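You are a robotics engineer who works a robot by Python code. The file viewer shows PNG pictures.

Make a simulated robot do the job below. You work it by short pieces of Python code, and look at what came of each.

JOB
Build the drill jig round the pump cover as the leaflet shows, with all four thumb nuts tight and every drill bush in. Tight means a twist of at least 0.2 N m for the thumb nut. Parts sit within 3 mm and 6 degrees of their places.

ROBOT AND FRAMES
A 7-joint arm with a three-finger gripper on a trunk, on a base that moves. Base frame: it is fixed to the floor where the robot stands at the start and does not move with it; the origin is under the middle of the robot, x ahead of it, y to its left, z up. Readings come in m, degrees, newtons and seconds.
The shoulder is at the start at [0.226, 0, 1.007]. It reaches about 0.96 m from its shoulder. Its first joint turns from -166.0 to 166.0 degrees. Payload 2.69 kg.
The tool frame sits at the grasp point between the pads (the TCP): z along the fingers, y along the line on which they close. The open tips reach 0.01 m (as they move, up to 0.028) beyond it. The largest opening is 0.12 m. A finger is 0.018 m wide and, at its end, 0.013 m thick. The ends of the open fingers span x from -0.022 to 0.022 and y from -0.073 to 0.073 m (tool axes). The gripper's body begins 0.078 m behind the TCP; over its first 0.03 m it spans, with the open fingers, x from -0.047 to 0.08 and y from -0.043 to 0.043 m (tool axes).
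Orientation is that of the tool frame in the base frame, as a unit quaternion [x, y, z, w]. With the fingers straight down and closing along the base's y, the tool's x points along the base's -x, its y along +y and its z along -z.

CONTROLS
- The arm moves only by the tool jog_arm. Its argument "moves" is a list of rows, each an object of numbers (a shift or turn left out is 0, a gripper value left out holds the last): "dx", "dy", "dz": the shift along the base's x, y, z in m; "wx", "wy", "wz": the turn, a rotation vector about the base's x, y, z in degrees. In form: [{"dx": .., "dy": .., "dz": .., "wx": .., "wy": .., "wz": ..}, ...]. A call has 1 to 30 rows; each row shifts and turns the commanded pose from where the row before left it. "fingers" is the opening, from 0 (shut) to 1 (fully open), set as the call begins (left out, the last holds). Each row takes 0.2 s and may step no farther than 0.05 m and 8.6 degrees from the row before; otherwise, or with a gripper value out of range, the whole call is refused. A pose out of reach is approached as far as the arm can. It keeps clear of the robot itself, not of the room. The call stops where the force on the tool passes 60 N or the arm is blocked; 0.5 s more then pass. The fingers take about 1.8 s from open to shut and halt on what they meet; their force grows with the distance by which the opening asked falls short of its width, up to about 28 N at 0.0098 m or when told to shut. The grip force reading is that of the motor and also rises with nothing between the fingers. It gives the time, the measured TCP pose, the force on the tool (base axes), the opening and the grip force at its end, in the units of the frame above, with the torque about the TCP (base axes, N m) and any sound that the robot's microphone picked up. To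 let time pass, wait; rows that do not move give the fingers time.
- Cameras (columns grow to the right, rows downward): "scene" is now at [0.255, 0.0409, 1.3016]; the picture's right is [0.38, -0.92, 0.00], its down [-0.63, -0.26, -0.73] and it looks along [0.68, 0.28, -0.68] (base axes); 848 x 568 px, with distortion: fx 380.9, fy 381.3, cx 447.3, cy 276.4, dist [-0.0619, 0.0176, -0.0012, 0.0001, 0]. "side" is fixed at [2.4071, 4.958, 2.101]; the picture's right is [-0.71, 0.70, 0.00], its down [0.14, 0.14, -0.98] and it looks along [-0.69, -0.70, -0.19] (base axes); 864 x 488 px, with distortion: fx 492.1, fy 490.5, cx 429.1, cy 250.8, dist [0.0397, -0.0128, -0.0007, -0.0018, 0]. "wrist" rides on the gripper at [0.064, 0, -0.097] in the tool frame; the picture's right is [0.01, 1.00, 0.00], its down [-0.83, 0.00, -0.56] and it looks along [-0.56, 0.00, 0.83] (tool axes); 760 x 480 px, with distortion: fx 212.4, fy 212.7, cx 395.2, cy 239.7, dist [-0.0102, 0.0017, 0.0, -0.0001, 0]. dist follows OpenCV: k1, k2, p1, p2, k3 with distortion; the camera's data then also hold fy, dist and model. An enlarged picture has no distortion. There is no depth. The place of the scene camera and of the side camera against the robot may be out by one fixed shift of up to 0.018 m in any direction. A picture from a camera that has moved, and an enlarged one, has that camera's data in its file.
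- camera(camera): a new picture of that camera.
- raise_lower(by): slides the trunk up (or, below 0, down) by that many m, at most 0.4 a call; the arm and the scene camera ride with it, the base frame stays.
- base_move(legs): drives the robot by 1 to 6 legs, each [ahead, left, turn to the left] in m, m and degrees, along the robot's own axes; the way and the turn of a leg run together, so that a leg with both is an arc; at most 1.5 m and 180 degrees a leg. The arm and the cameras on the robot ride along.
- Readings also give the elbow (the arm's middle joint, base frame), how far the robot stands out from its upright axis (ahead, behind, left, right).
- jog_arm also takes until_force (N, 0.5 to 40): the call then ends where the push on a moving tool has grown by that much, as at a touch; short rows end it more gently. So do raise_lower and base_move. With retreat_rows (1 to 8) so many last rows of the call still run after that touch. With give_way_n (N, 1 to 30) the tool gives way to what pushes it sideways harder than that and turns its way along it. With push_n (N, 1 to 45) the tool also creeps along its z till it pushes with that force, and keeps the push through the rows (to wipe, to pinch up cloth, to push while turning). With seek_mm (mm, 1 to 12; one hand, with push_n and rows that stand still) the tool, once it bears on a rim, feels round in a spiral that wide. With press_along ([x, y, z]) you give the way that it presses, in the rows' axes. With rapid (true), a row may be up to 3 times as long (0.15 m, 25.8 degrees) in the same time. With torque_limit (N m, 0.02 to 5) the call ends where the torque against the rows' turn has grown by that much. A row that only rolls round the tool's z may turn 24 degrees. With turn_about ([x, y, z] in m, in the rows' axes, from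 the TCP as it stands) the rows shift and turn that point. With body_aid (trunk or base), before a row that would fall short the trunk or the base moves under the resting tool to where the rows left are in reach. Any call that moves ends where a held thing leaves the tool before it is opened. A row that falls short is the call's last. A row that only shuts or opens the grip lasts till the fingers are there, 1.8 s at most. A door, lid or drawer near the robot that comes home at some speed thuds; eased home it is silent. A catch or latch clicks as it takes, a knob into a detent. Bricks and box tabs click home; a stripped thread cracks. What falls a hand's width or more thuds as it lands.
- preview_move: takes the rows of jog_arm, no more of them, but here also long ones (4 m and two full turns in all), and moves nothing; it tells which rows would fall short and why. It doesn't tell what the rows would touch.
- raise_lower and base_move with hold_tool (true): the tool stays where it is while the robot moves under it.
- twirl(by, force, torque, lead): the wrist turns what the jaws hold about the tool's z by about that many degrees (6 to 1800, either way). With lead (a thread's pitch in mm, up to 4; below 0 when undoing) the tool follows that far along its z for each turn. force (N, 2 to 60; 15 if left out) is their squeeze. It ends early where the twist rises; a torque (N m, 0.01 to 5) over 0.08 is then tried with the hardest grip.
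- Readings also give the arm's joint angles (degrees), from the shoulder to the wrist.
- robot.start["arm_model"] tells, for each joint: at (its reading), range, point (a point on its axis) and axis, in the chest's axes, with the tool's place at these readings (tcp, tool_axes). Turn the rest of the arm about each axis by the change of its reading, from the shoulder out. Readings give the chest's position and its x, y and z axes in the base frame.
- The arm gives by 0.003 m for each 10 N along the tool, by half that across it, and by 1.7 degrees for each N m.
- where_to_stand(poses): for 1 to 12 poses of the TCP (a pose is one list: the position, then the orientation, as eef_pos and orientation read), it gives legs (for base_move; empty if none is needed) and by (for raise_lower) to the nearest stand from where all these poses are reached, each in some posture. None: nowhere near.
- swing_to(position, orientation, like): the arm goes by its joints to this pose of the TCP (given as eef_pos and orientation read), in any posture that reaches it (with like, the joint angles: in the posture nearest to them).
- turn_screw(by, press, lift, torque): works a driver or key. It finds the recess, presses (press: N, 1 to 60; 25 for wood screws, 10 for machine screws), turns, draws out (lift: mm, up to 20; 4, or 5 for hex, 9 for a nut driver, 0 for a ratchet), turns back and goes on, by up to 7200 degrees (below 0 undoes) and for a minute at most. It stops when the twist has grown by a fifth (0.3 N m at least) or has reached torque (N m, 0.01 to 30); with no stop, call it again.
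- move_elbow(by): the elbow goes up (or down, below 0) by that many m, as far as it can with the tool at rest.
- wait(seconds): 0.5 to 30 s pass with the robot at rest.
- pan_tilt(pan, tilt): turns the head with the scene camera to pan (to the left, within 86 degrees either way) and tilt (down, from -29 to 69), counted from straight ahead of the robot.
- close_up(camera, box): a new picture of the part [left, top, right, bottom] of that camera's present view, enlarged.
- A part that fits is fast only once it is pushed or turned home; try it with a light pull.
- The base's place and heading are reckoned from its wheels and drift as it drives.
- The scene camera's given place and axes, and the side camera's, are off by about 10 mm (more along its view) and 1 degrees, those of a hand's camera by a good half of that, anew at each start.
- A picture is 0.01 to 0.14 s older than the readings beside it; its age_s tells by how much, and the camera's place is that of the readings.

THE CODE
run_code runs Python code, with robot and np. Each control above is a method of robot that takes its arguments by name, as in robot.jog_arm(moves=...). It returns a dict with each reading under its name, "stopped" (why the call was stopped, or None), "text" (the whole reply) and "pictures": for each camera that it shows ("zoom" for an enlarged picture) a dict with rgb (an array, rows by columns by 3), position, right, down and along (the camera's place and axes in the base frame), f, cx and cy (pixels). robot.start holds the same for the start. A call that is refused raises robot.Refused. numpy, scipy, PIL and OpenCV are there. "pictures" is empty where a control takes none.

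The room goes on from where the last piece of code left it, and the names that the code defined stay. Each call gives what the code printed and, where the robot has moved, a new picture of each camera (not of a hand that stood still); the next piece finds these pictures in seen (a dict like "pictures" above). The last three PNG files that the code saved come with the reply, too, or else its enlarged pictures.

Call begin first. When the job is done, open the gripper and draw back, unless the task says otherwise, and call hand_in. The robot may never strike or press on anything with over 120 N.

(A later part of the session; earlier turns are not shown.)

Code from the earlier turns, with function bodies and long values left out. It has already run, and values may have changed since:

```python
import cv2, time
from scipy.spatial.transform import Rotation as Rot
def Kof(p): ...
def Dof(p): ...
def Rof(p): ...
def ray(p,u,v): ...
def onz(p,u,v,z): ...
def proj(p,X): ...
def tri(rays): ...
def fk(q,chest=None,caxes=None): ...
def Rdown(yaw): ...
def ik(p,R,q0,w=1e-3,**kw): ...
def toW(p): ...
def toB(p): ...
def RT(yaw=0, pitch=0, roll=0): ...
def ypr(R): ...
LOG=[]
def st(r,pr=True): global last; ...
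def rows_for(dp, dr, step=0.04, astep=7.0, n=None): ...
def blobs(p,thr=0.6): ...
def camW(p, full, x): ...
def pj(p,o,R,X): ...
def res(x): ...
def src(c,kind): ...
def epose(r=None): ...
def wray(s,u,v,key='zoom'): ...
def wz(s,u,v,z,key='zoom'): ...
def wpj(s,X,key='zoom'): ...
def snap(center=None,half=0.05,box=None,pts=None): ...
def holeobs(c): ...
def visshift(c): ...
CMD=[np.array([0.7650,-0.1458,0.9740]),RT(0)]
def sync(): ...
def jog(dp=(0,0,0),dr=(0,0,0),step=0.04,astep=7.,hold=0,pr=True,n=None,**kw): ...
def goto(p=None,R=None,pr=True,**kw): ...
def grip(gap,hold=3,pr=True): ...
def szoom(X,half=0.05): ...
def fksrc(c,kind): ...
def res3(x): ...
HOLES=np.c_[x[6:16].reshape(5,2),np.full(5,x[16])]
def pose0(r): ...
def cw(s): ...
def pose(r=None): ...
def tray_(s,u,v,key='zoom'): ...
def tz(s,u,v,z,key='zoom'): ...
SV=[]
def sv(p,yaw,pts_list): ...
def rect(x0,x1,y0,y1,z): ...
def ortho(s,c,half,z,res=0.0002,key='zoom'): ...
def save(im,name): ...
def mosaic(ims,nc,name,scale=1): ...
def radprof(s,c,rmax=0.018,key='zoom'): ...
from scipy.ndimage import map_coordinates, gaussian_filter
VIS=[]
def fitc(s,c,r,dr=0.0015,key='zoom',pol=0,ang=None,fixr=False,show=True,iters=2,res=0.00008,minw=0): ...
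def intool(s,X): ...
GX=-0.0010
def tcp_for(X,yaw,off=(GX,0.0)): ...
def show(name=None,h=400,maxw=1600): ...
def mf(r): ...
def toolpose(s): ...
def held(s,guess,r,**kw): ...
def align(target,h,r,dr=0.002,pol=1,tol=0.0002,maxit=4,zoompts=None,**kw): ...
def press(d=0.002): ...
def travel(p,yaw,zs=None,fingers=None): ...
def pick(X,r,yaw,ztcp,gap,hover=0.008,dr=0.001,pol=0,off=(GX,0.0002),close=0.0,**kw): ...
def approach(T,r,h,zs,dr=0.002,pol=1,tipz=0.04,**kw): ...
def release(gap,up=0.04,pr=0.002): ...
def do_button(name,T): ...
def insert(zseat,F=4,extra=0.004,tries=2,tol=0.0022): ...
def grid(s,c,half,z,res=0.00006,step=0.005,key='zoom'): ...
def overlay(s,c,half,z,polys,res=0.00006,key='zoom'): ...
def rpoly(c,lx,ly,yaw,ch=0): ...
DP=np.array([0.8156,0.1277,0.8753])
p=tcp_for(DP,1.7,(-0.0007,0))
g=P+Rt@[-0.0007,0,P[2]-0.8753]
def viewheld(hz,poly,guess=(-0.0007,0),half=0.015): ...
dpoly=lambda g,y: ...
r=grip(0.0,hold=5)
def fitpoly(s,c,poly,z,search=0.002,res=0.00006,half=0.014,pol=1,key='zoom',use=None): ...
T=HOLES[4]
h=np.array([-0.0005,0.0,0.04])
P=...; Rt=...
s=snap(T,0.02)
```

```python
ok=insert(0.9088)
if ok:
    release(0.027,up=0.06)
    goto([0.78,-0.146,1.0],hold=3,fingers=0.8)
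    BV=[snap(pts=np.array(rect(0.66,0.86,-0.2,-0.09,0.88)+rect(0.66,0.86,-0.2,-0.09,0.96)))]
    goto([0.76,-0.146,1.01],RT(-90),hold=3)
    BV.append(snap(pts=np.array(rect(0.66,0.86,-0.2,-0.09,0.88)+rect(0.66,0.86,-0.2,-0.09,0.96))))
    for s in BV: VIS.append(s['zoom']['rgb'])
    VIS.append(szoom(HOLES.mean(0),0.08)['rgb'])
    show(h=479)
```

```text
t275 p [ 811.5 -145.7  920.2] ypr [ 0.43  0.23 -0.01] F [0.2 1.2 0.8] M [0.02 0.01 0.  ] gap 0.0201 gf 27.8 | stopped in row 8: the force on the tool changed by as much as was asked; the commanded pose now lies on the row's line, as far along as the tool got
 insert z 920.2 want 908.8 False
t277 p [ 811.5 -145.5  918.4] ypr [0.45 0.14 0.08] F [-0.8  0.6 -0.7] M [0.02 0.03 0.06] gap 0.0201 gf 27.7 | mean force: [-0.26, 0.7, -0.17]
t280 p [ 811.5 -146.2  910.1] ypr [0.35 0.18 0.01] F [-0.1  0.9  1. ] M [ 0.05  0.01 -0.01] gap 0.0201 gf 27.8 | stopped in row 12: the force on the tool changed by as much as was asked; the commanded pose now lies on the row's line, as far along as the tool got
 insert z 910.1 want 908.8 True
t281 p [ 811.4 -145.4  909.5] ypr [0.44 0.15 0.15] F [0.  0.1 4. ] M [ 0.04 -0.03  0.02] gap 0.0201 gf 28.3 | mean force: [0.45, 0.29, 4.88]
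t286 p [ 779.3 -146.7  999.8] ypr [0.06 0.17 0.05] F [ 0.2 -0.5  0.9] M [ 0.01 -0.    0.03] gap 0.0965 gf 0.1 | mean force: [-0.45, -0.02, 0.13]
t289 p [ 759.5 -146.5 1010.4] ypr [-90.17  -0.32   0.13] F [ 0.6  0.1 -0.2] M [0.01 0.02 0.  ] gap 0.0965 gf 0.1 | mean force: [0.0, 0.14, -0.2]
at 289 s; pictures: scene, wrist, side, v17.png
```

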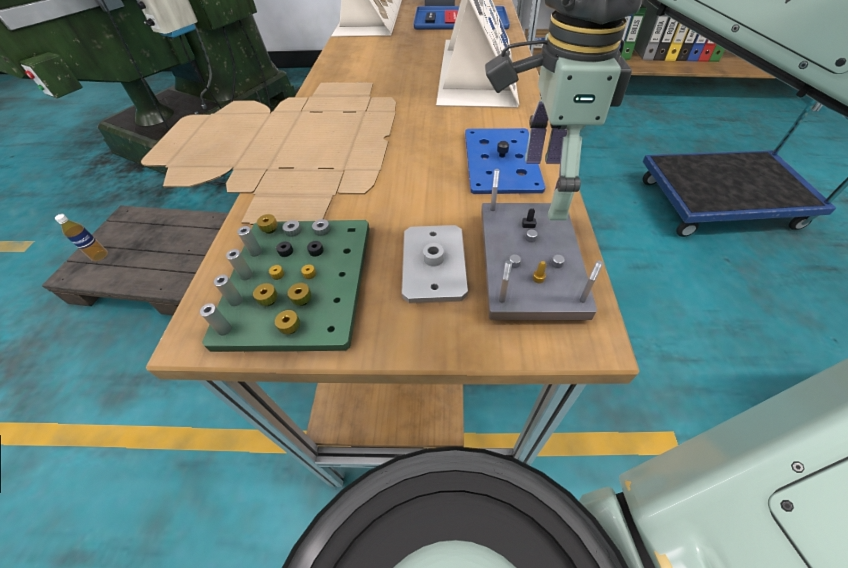

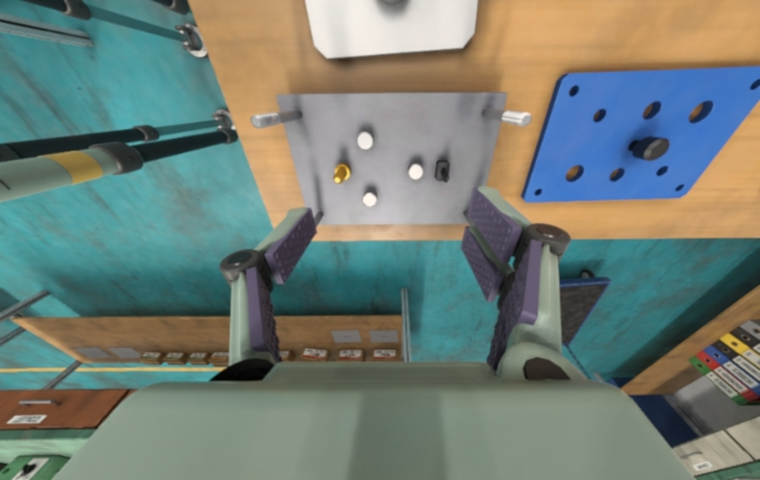

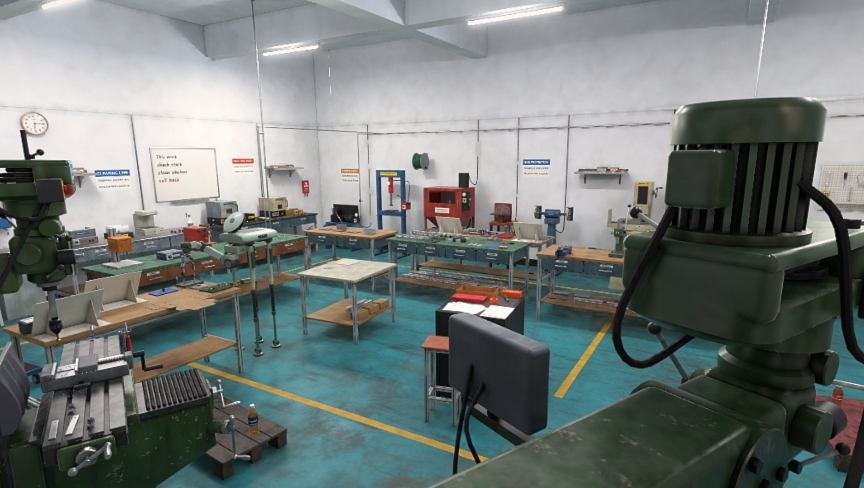

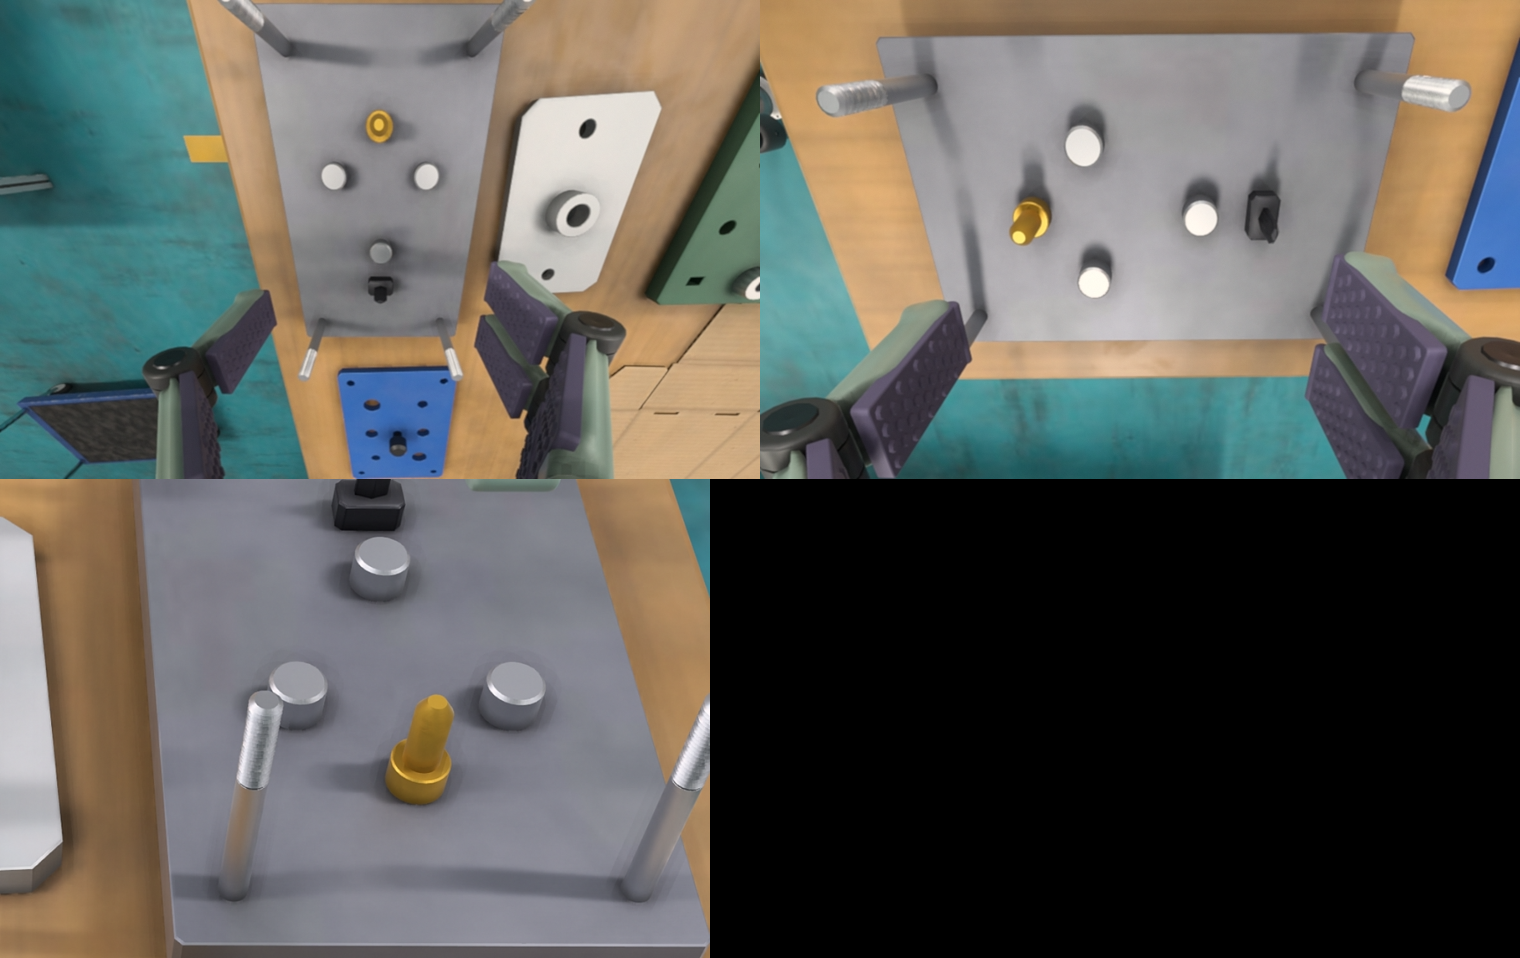

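```python
CN=np.array([0.7075,-0.0062,0.861]);CF=np.array([0.8114,-0.0004,0.861])
for k in (0,9,10):
    for X in (CN,CF):
        c,rr,q=fitc(SV[k],X,0.0054,dr=0.0015,pol=1,show=False);print(k,c*1000,rr*2000,q)
try:
    h,s=pick([0.7596,-0.0032,0.8775],0.0147,3.2,0.8915,0.042,off=(-0.0007,0.0002),dr=0.0008)
    r=jog([0,0,0.012],step=0.003,hold=4)
    s=snap(pts=np.array([CN+[-0.012,0,0.012],CF+[0.012,0,0.012]]))
    hn,rr,q=held(s,[0.0513,0,0.0305],0.0054,dr=0.002,pol=1);print('near',hn*1000,rr*2000,q)
    hf,rr,q=held(s,[-0.0527,0,0.0305],0.0054,dr=0.002,pol=1);print('far',hf*1000,rr*2000,q)
    VIS.append(s['zoom']['rgb'])
finally: show(h=300)
```

```text
0 [707.8774  -6.1501 861.    ] 10.49839557645798 0.9833333333333333
0 [812.0085  -0.2484 861.    ] 10.529153906371004 0.95
9 [707.2561  -6.3342 861.    ] 10.560662443868118 0.85
9 [811.1066  -0.6886 861.    ] 10.484669475467184 0.9833333333333333
10 [707.8479  -5.9299 861.    ] 10.510682678555499 0.9
10 [811.4125  -0.2192 861.    ] 10.485302654329491 0.9916666666666667
 pick [759.3  -4.3 877.5] dia 28.6 q 0.38 d [-0.44 -0.94]
t295 p [758.6  -4.8 891.6] ypr [2.83 0.01 0.11] F [ 0.3 -0.7  0.2] M [-0.02  0.03  0.  ] gap 0.0418 gf 0.1 | mean force: [0.34, 0.13, 0.13]
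t297 p [758.8  -4.8 891.3] ypr [ 3.31 -0.03  0.15] F [ 0.7 -0.3 -0.6] M [0.   0.   0.02] gap 0.0003 gf 22.7 | mean force: [-0.15, 0.03, -0.05]
 held [-1.19  0.71 13.76] dia 29.2 q 0.36
t299 p [758.6  -5.  903.7] ypr [ 3.37 -0.04  0.1 ] F [ 0.   0.9 -0.1] M [ 0.01  0.01 -0.02] gap 0.0003 gf 23.2 | mean force: [0.09, 0.11, 0.14]
near [50.8687  1.4617 30.5028] 10.253834921724067 0.39166666666666666
far [-53.2839   1.4145  30.5028] 10.738253947894679 0.25833333333333336
at 299 s; pictures: scene, wrist, side, v18.png
```

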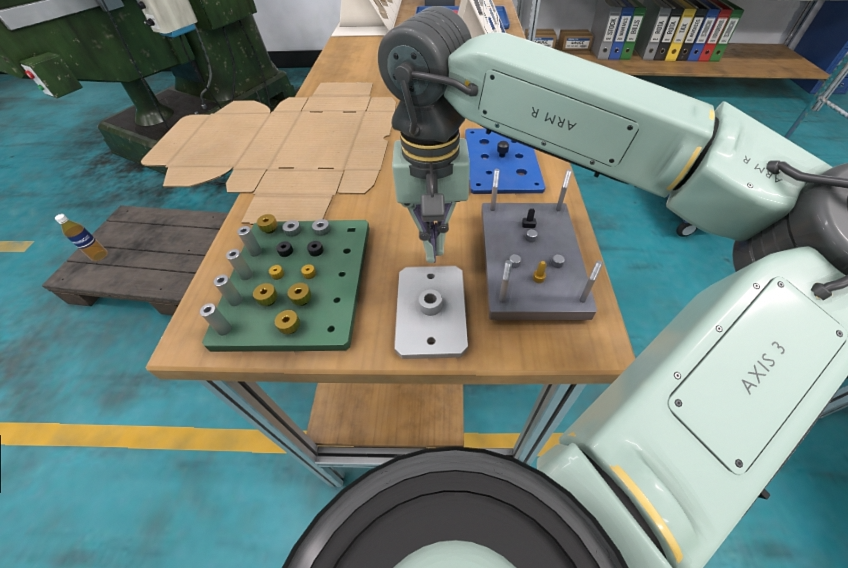

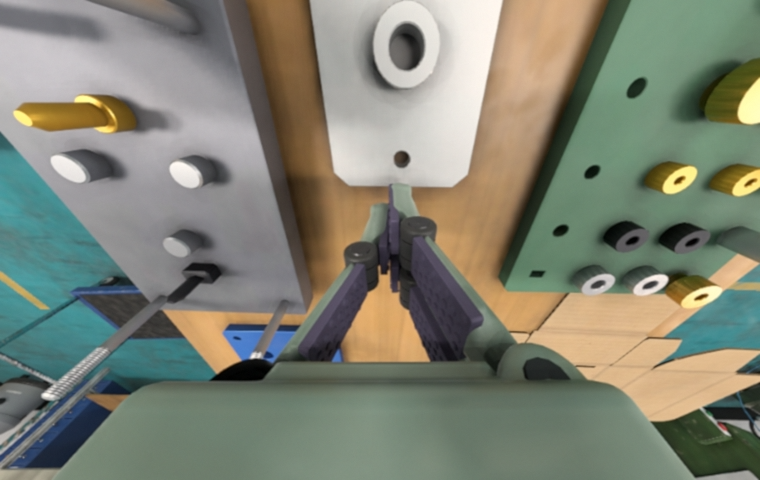

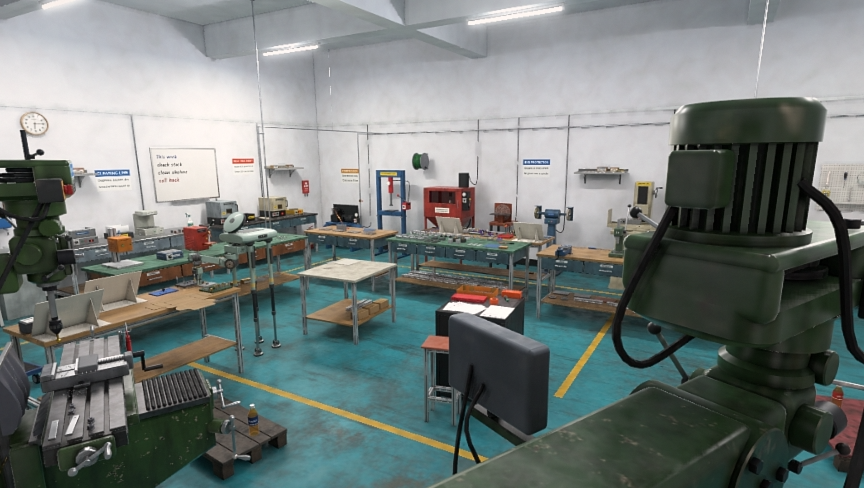

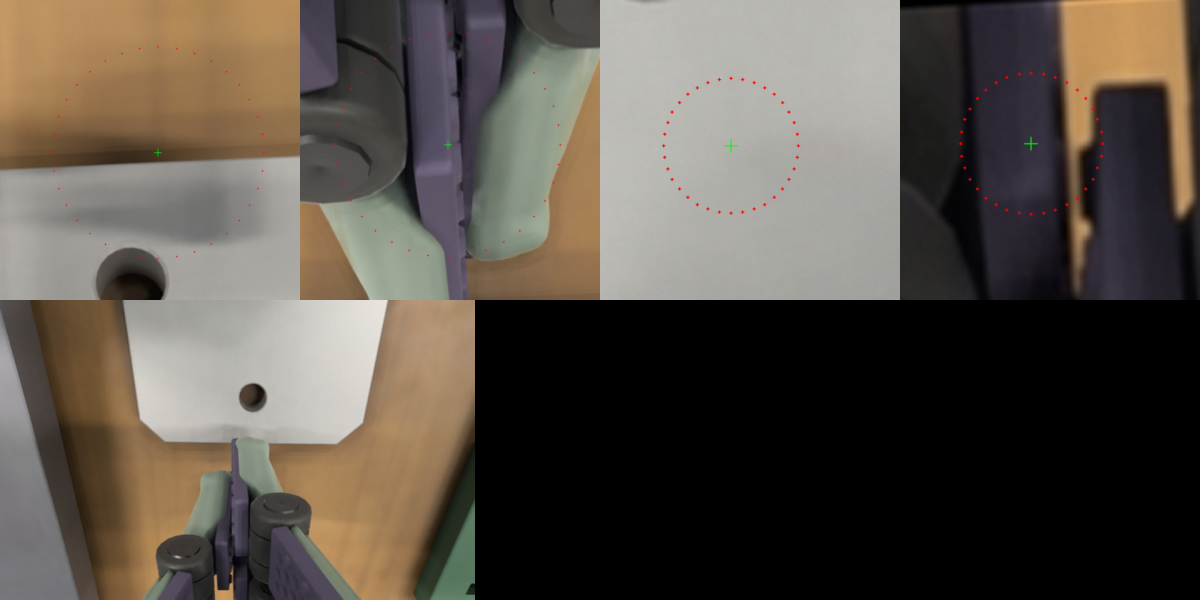

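```python
for r in LOG[-8:]:
    p,R=pose(r);print(r['t'],(p*1000).round(0),r['force'],r['finger_gap'],r['stopped'],[l for l in r['text'].split('\n') if 'sound' in l.lower() or 'heard' in l.lower()])
print(LOG[-5]['text'])
jog([0,0,0.06],hold=1,fingers=0.7)
goto([0.69,0.0,0.975],RT(0),hold=3)
s=snap(pts=np.array(rect(0.59,0.77,-0.05,0.05,0.861)));CV=[s];VIS.append(s['zoom']['rgb'])
VIS.append(grid(s,[0.68,0.0],(0.09,0.06),0.861,res=0.0003,step=0.01));show(h=600)
```

```text
284.3 [ 811. -145.  969.] [-0.3, -0.2, 0.2] 0.0272 None []
285.6 [ 779. -147. 1000.] [0.3, -0.4, 0.9] 0.0965 None []
288.9 [ 759. -147. 1010.] [0.6, 0.2, -0.2] 0.0965 None []
292.1 [ 759.   -5. 1010.] [1.4, 1.0, 0.1] 0.0418 None []
293.4 [759.  -4. 914.] [0.0, 0.3, -0.1] 0.0418 None []
295.2 [759.  -5. 892.] [0.5, -0.6, 0.2] 0.0418 None []
297.2 [759.  -5. 891.] [0.7, -0.1, -0.6] 0.0003 None []
298.9 [759.  -5. 904.] [-0.2, 0.9, -0.1] 0.0003 None []
t: 292.1
eef_pos: [0.7401, 0.1712, 1.0104]
orientation: [-0.143, 0.99, 0.0, 0.0]
force: [1.4, 1.0, 0.1]
moment: [0.02, 0.0, -0.01]
finger_gap: 0.0418
grip_force: 0.2
joint angles: [56.6, 108.2, -64.2, 111.7, -62.6, 105.6, -119.9]
elbow: [0.6266, -0.1536, 1.1332]
joints allow a turn about the tool's z of: [300.0, -50.0]
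trunk travel left (down, up): [-0.583, 0.03]
robot x, y, heading: [0.1433, 0.0008, 13.4]
stands out: [0.67, 0.306, 0.306, 0.329]
chest position: [0.2649, 0.0307, 1.005]
chest axes: [[0.973, 0.231, -0.0002], [-0.231, 0.973, 0.0], [0.0002, 0.0, 1.0]]
head pan, tilt: [0.0, 50.0]
t300 p [759.4  -6.  962.6] ypr [ 2.75 -0.2   0.21] F [ 0.1  0.8 -0.4] M [ 0.01 -0.02  0.02] gap 0.0657 gf 0.0 | 
t301 p [690.7  -0.4 974.7] ypr [-0.1  -0.16  0.15] F [-0.4 -0.2  0. ] M [-0.   -0.01  0.  ] gap 0.0839 gf 0.1 | mean force: [-0.41, -0.15, 0.25]
at 301 s; pictures: scene, wrist, side, v19.png
```

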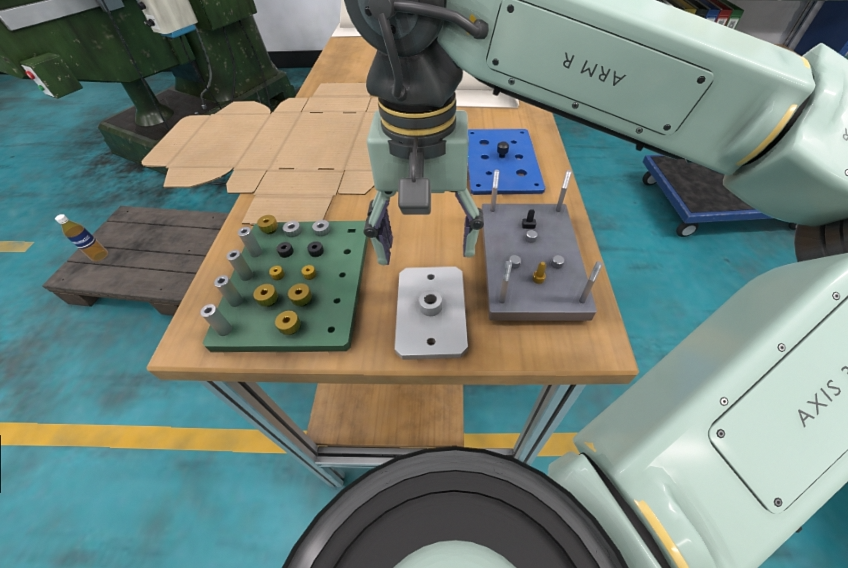

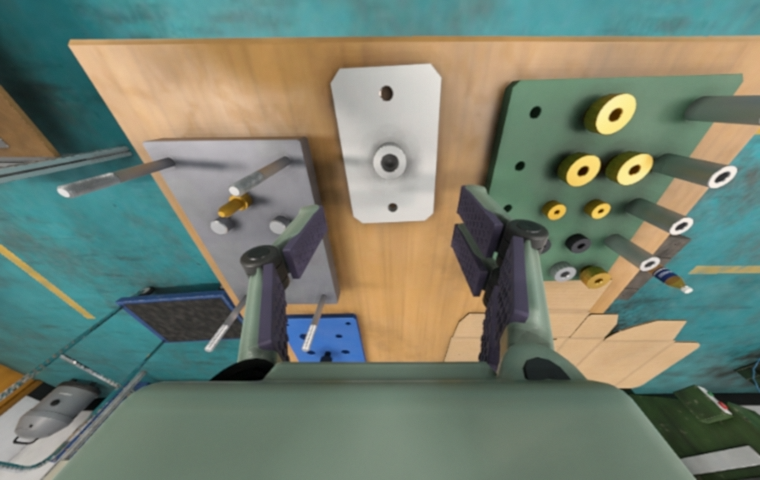

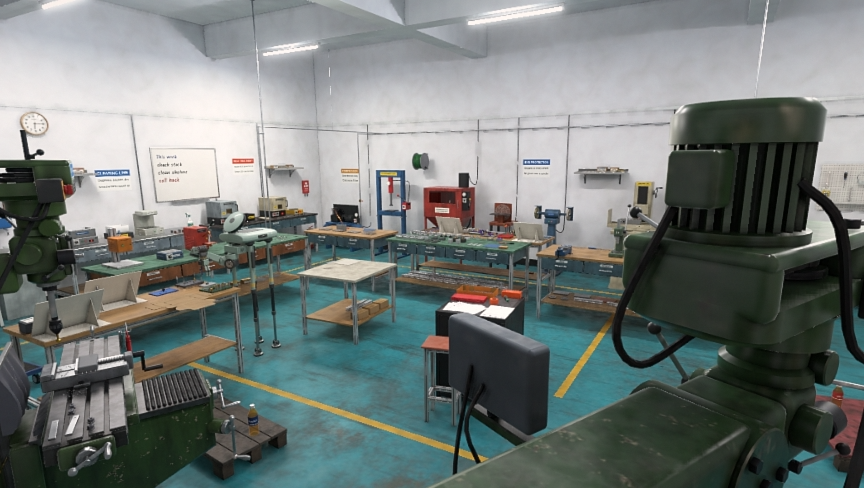

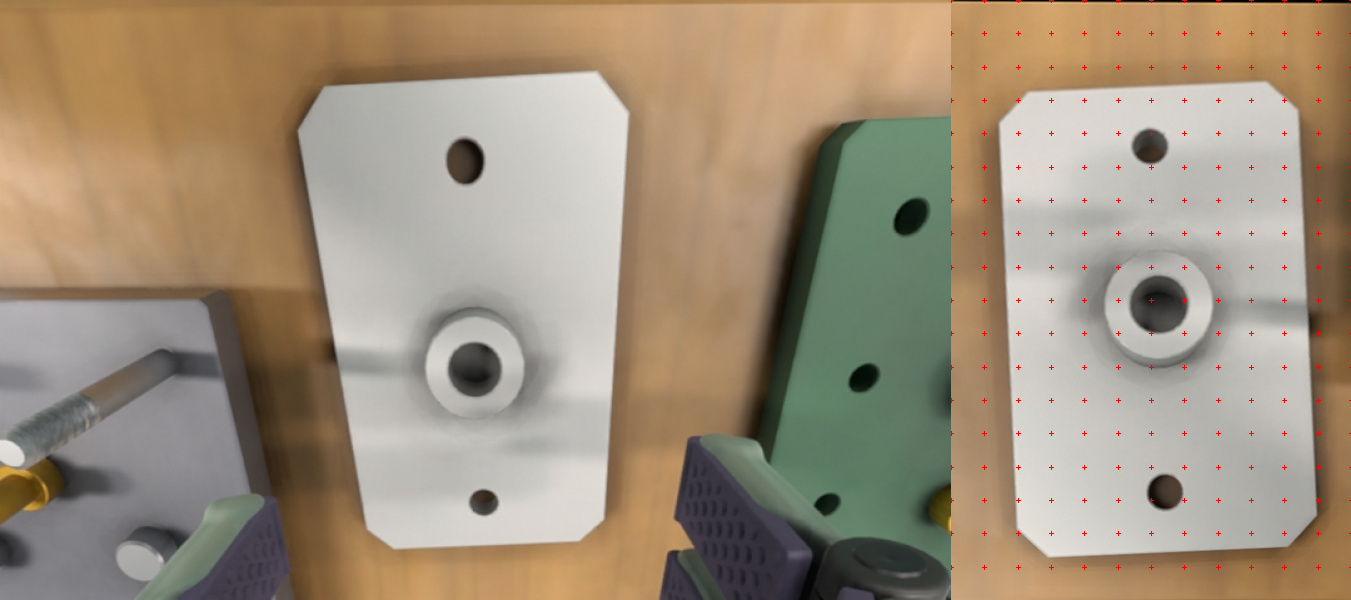

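```python
_fitc=fitc
def fitc(s,c,r,**kw):
    kw.setdefault('minw',0.6)
    try: return _fitc(s,c,r,**kw)
    except ValueError: return np.array(c,float),r,0.0
def pick(X,r,yaw,ztcp,gap,width,hover=0.008,dr=0.001,pol=0,off=(GX,0.0002),close=0.0,qmin=0.55,**kw):
    X=np.array(X);p=tcp_for(X,yaw,off)
    travel(p,yaw,fingers=gap)
    p[2]=X[2]+0.028+hover;goto(p,hold=3,pr=False)
    s=snap(X,0.025)
    c,rr,q=fitc(s,X,r,dr=dr+0.0008,pol=pol,**kw)
    P,Rt=toolpose(s);d=c-(P+Rt@np.array([off[0],off[1],0.03]));d[2]=0
    print(' pick',(c*1000).round(1),'dia %.1f q %.2f'%(rr*2000,q),'d',(d[:2]*1000).round(2))
    if q<qmin or np.linalg.norm(d)>0.003:
        VIS.append(s['zoom']['rgb']);raise RuntimeError('unsure pick')
    d[2]=ztcp-CMD[0][2]
    r_=jog(d,step=0.004,until_force=5,hold=2)
    if r_['stopped']: raise RuntimeError('touched')
    r_=grip(close,hold=5)
    if abs(r_['finger_gap']-width)>0.003: raise RuntimeError('wrong width')
    s=snap(X,0.025)
    c,rr,q=fitc(s,c,r,dr=dr,pol=pol,**kw);h=intool(s,c)
    print(' held',(h*1000).round(2),'dia %.1f q %.2f'%(rr*2000,q))
    return h,s
try:
    s=CV[0]
    CN,rr,q=fitc(s,[0.6224,-0.0043,0.861],0.00525,dr=0.0015,pol=1);print(CN*1000,rr*2000,q)
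    CF,rr,q=fitc(s,[0.7262,0.0002,0.861],0.00525,dr=0.0015,pol=1);print(CF*1000,rr*2000,q)
    cyaw=np.degrees(np.arctan2(*(CF-CN)[1::-1]));print(cyaw)
    X=(CN+CF)/2;X[2]=0.877
    h,s=pick(X,0.0075,cyaw,0.8915,0.042,0.029,off=(-0.0007,0.0002),dr=0.0008,pol=1)
    r=jog([0,0,0.012],step=0.003,hold=4)
    s=snap(pts=np.array([CN+[-0.012,0,0.012],CF+[0.012,0,0.012]]))
    hn,rr,q=held(s,[0.0513,0,0.0305],0.0054,dr=0.002,pol=1);print('near',hn*1000,rr*2000,q)
    hf,rr,q=held(s,[-0.0527,0,0.0305],0.0054,dr=0.002,pol=1);print('far',hf*1000,rr*2000,q)
    VIS.append(s['zoom']['rgb'])
finally: show(h=300)
```

```text
[622.5251  -4.2197 861.    ] 10.406986086762549 0.9
[726.2304   0.4006 861.    ] 10.444852956415607 0.8416666666666667
2.5509701435996504
 pick [675.2  -2.4 877. ] dia 16.1 q 0.91 d [1.14 1.27]
t306 p [674.3  -0.8 891. ] ypr [ 2.69 -0.35  0.09] F [-0.8  0.4  0.7] M [0.   0.02 0.03] gap 0.0418 gf 0.0 | mean force: [-0.15, 0.18, -0.25]
t308 p [674.3  -1.4 891. ] ypr [ 2.59 -0.35  0.09] F [-1.4 -0.1  0.5] M [ 0.17 -0.04 -0.02] gap 0.0277 gf 27.7 | mean force: [0.34, -0.41, 0.07]
 held [-0.96 -0.1  14.04] dia 16.0 q 0.93
t310 p [675.1  -1.1 902.8] ypr [ 2.62 -0.39  0.08] F [-0.2  0.8 -4.8] M [ 0.01 -0.02 -0.02] gap 0.0277 gf 27.5 | mean force: [-0.04, 0.01, -4.09]
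near [51.8077 -0.168  30.4963] 10.48910416833025 0.9833333333333333
far [-51.4548  -0.2361  30.4911] 10.386385124765445 0.9583333333333334
at 310 s; pictures: scene, wrist, side, v20.png
```

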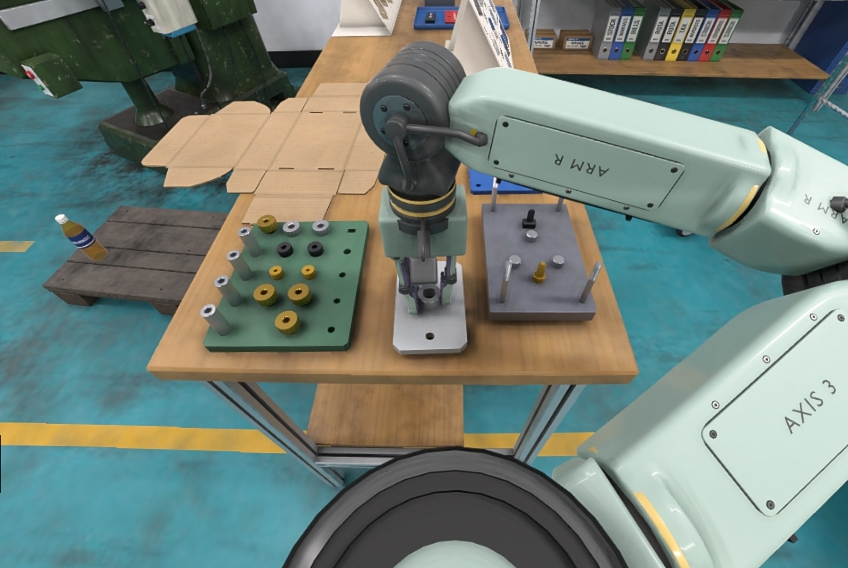

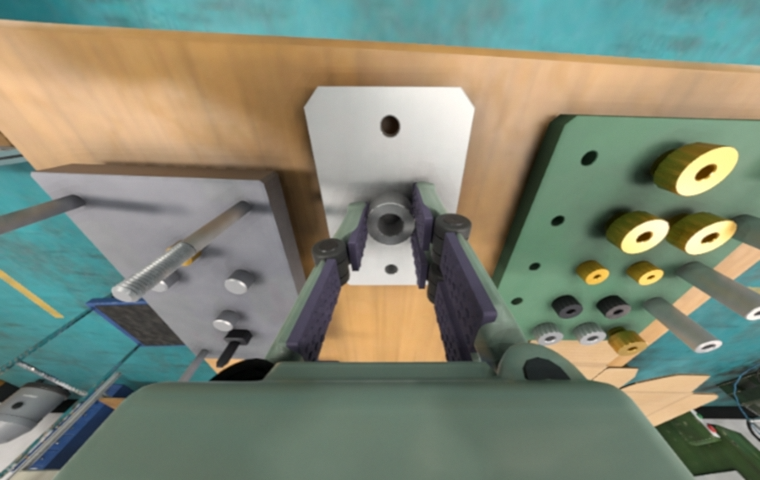

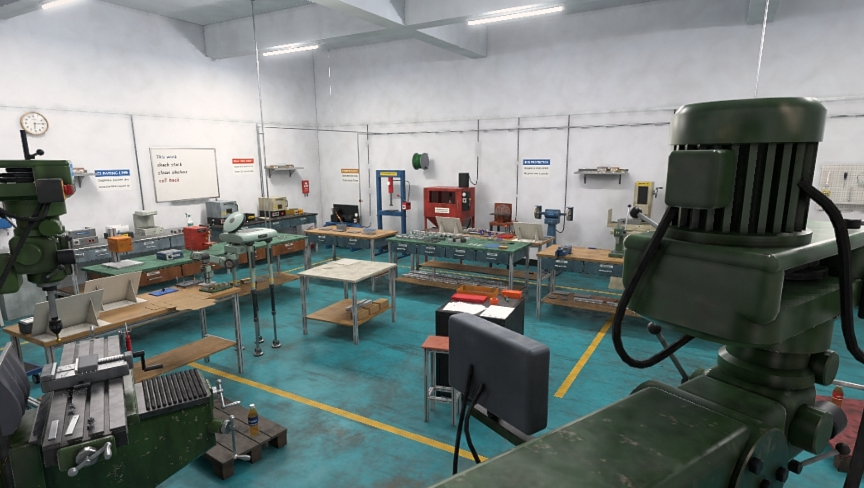

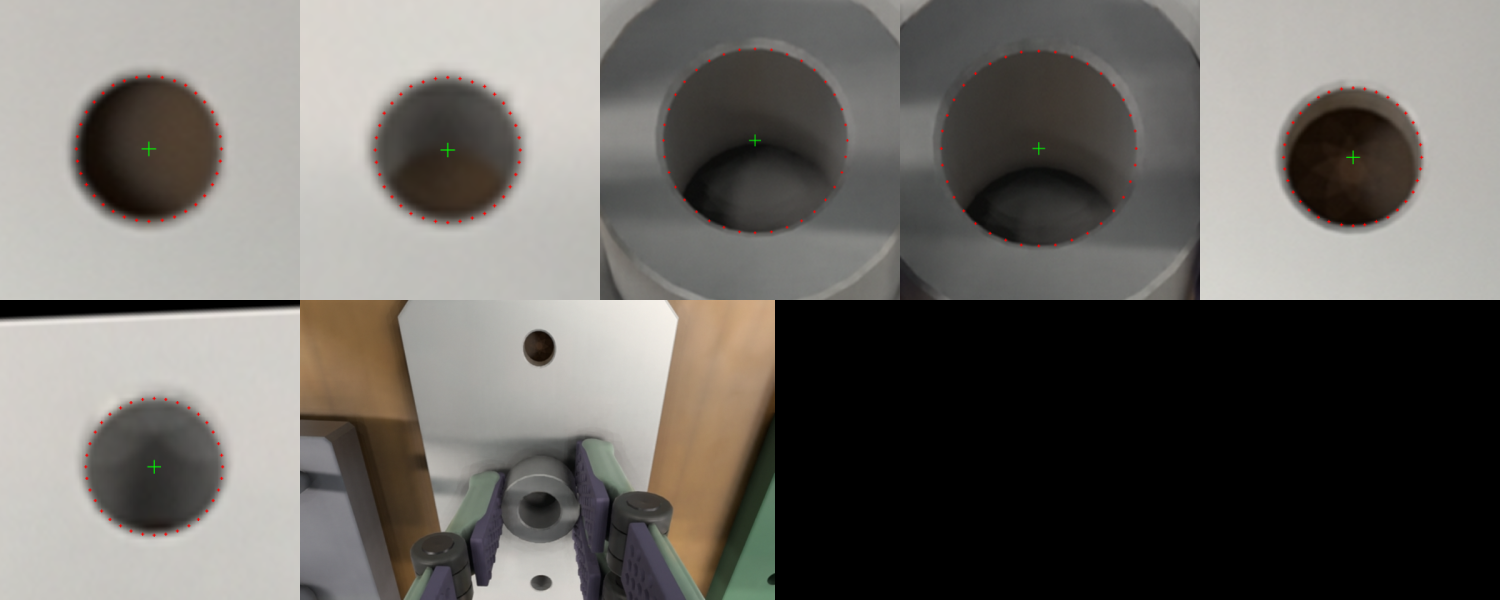

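```python
JC=np.array([(HOLES[0,0]+HOLES[4,0])/2,(HOLES[0,1]+HOLES[4,1])/2,HOLES[0,2]]);JYAW=0.27
h=np.array([-0.0003,-0.0002,0.04])
jog([0,0,0.03],step=0.01,pr=False)
goto([CMD[0][0],CMD[0][1],1.02],step=0.02)
p=tcp_for(JC,JYAW,h);p[2]=1.02
goto(p,RT(JYAW),step=0.02,hold=2)
p[2]=0.963;goto(p,step=0.01,hold=3)
s=snap(pts=np.array([HOLES[0]+[-0.012,0,0.05],HOLES[0]+[0.012,0,0.05]]))
hn,rr,q=held(s,[0.0517,0,0.031],0.0054,dr=0.002,pol=1);print('near',hn*1000,rr*2000,q)
c,rr,q=fitc(s,HOLES[0]+[0,0,0.0345],0.0025,dr=0.0015);print('pin top',c*1000,rr*2000,q,intool(s,c)*1000)
VIS.append(s['zoom']['rgb']);VIS.append(szoom(JC+[0,0,0.03],0.1)['rgb']);show()
```

```text
t312 p [ 674.8   -1.1 1020.1] ypr [ 2.67 -0.34  0.08] F [-0.2 -0.1 -4.8] M [ 0.01 -0.02  0.04] gap 0.0277 gf 28.0 | 
t314 p [ 759.3 -147.9 1021.5] ypr [-0.07 -0.12  0.1 ] F [-0.1  0.6 -4.3] M [0.   0.02 0.  ] gap 0.0277 gf 27.8 | mean force: [0.58, -0.43, -3.62]
t316 p [ 758.8 -146.6  963.1] ypr [-0.05 -0.09  0.03] F [-0.4  0.3 -2.5] M [ 0.01  0.02 -0.03] gap 0.0277 gf 27.8 | mean force: [-0.05, 0.15, -4.76]
near [51.7428 -0.0723 30.9999] 10.626775620316488 0.9916666666666667
pin top [ 707.4473 -146.2151  913.8937] 4.957096377307182 0.9916666666666667 [51.4111  0.3556 49.1578]
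at 316 s; pictures: scene, wrist, side, v21.png
```

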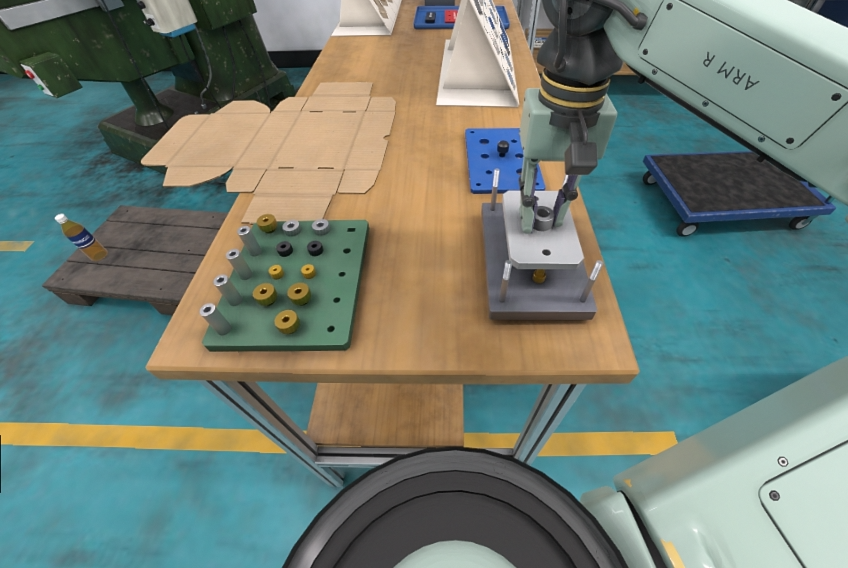

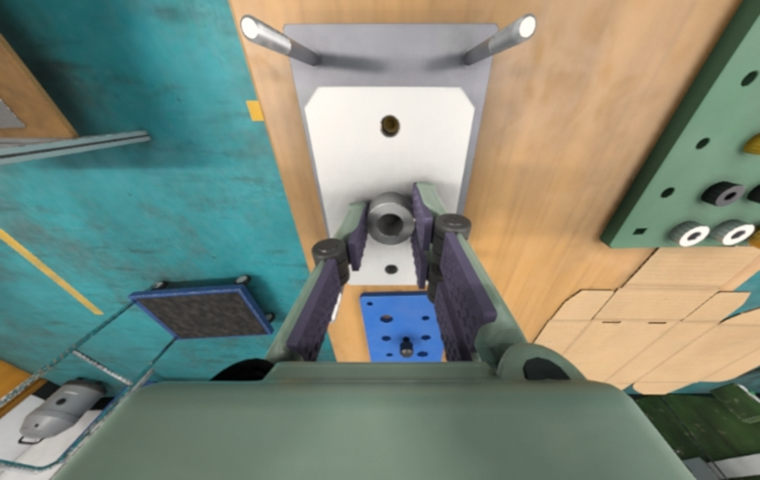

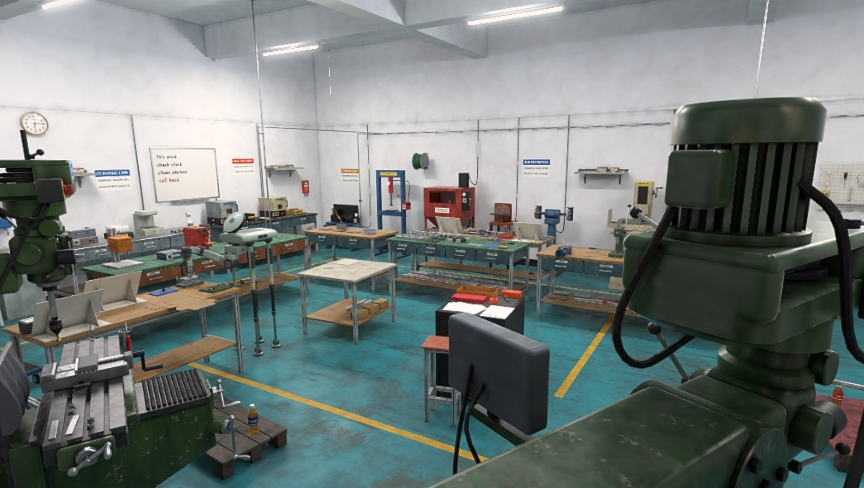

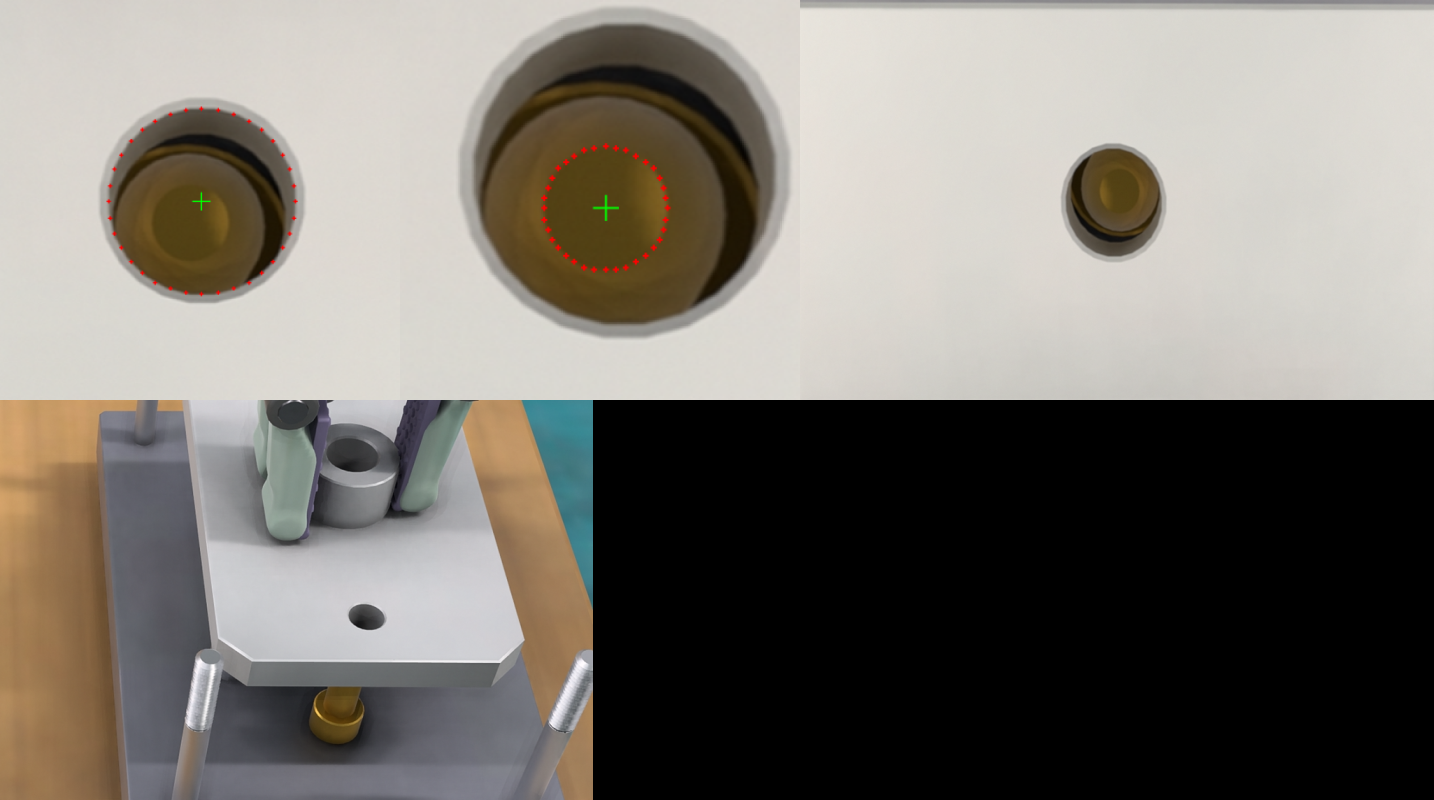

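```python
jog([0.0003,0.0007,-0.004],[0,0,0.3],hold=2)
r=jog([0,0,0.930-CMD[0][2]],step=0.001,until_force=7)
r=st(robot.wait(seconds=0.5))
VIS.append(szoom(JC+[0,0,0.02],0.1)['rgb']);show()
```

```text
t317 p [ 758.8 -145.7  959.6] ypr [ 0.48 -0.03  0.05] F [ 0.  -1.1 -3.1] M [ 0.06 -0.   -0.01] gap 0.0277 gf 27.8 | mean force: [0.04, 0.06, -4.66]
t323 p [ 759.6 -145.   934.8] ypr [ 0.51 -0.1   0.1 ] F [-0.6  0.1 -2.4] M [ 0.01 -0.02  0.01] gap 0.0277 gf 27.9 | stopped in row 29: the force on the tool changed by as much as was asked; the commanded pose now lies on the row's line, as far along as the tool got
t324 p [ 759.6 -145.   934.8] ypr [ 0.51 -0.1   0.1 ] F [-0.6  0.6 -2.3] M [-0.   -0.05 -0.02] gap 0.0277 gf 28.1 | mean force: [-0.15, -0.37, -2.36]
at 324 s; pictures: scene, wrist, side, v22.png
```

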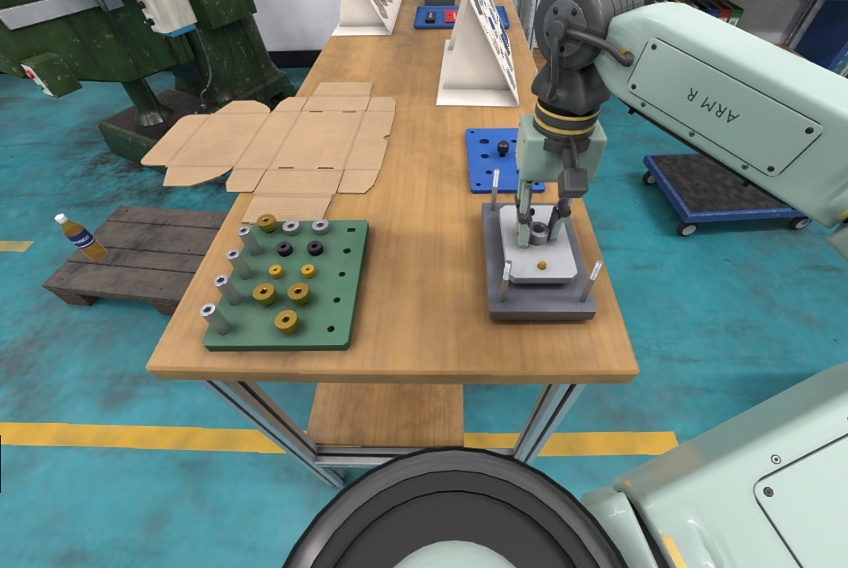

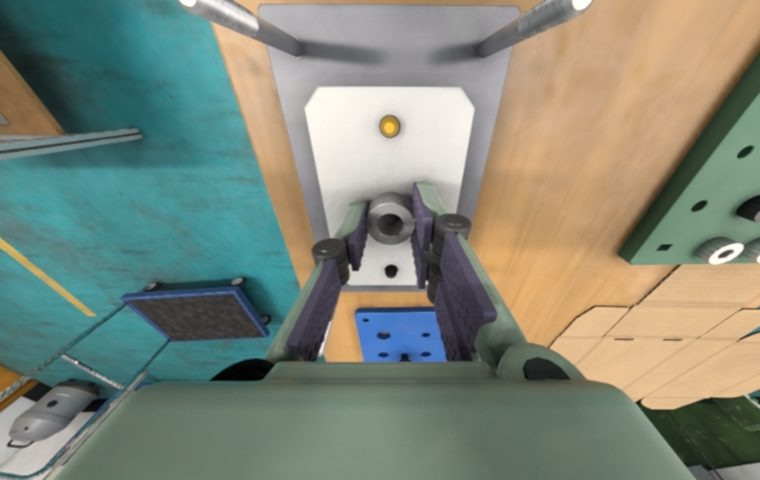

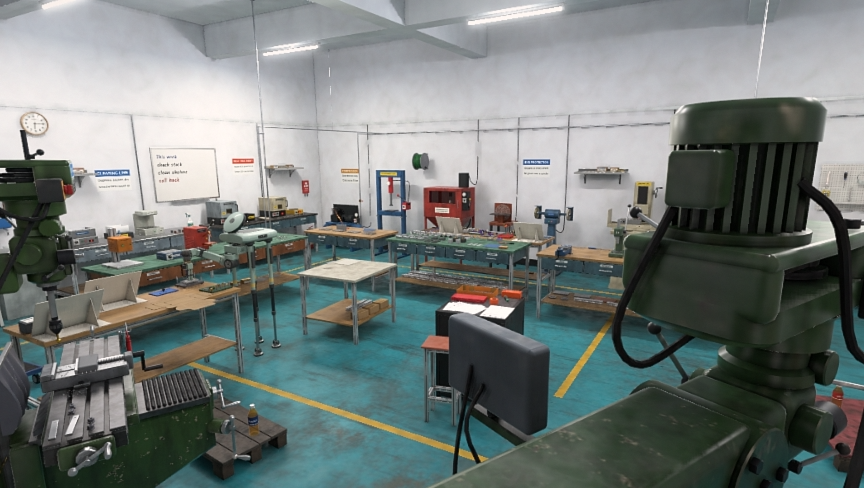

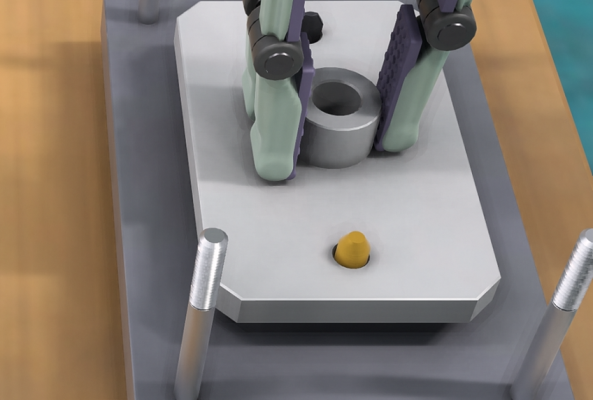

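```python
release(0.045,up=0.06,pr=0.003)
STV=[]
S0=[np.array([JC[0]+a*0.09,JC[1]+b*0.05,0.957]) for a,b in [(-1,1),(-1,-1),(1,1),(1,-1)]]
def stview(p,yaw,ks):
    goto(p,RT(yaw),hold=3,fingers=1.0)
    for k in ks:
        s=snap(S0[k],0.02);s['k']=k;STV.append(s)
goto([0.76,-0.146,1.01],pr=False)
stview([0.70,-0.146,1.01],0,[0,1])
stview([0.86,-0.146,1.01],0,[2,3])
stview([0.83,-0.146,1.01],-90,[2,3])
stview([0.69,-0.146,1.01],-90,[0,1])
for s in STV: VIS.append(grid(s,S0[s['k']],0.012,0.957))
show()
```

```text
t325 p [ 759.9 -145.6  934.5] ypr [ 0.4  -0.22  0.19] F [0.9 0.7 4.8] M [ 0.03 -0.08  0.  ] gap 0.0277 gf 27.9 | mean force: [-0.21, -0.34, 4.56]
t331 p [ 700.3 -147.1 1009.7] ypr [-0.07  0.01 -0.16] F [ 0.6  0.8 -0.1] M [-0.01  0.02  0.  ] gap 0.1199 gf 0.1 | mean force: [-0.55, -0.16, 0.37]
t333 p [ 859.  -146.9 1010.7] ypr [ 0.02  0.14 -0.07] F [-0.6 -0.8  0.1] M [ 0.01 -0.    0.02] gap 0.1199 gf 0.2 | mean force: [0.89, -0.09, -0.14]
t336 p [ 830.9 -146.  1010.1] ypr [-90.06  -0.11   0.1 ] F [ 0.5 -0.8 -1.6] M [ 0.02 -0.01  0.01] gap 0.1199 gf 0.0 | mean force: [0.31, 0.01, 0.28]
t338 p [ 690.9 -147.1 1010. ] ypr [-89.98  -0.1    0.21] F [ 0.7  0.3 -0.8] M [-0.01 -0.01 -0.03] gap 0.1199 gf 0.0 | mean force: [-0.84, -0.32, 0.4]
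at 338 s; pictures: scene, wrist, side, v23.png
```

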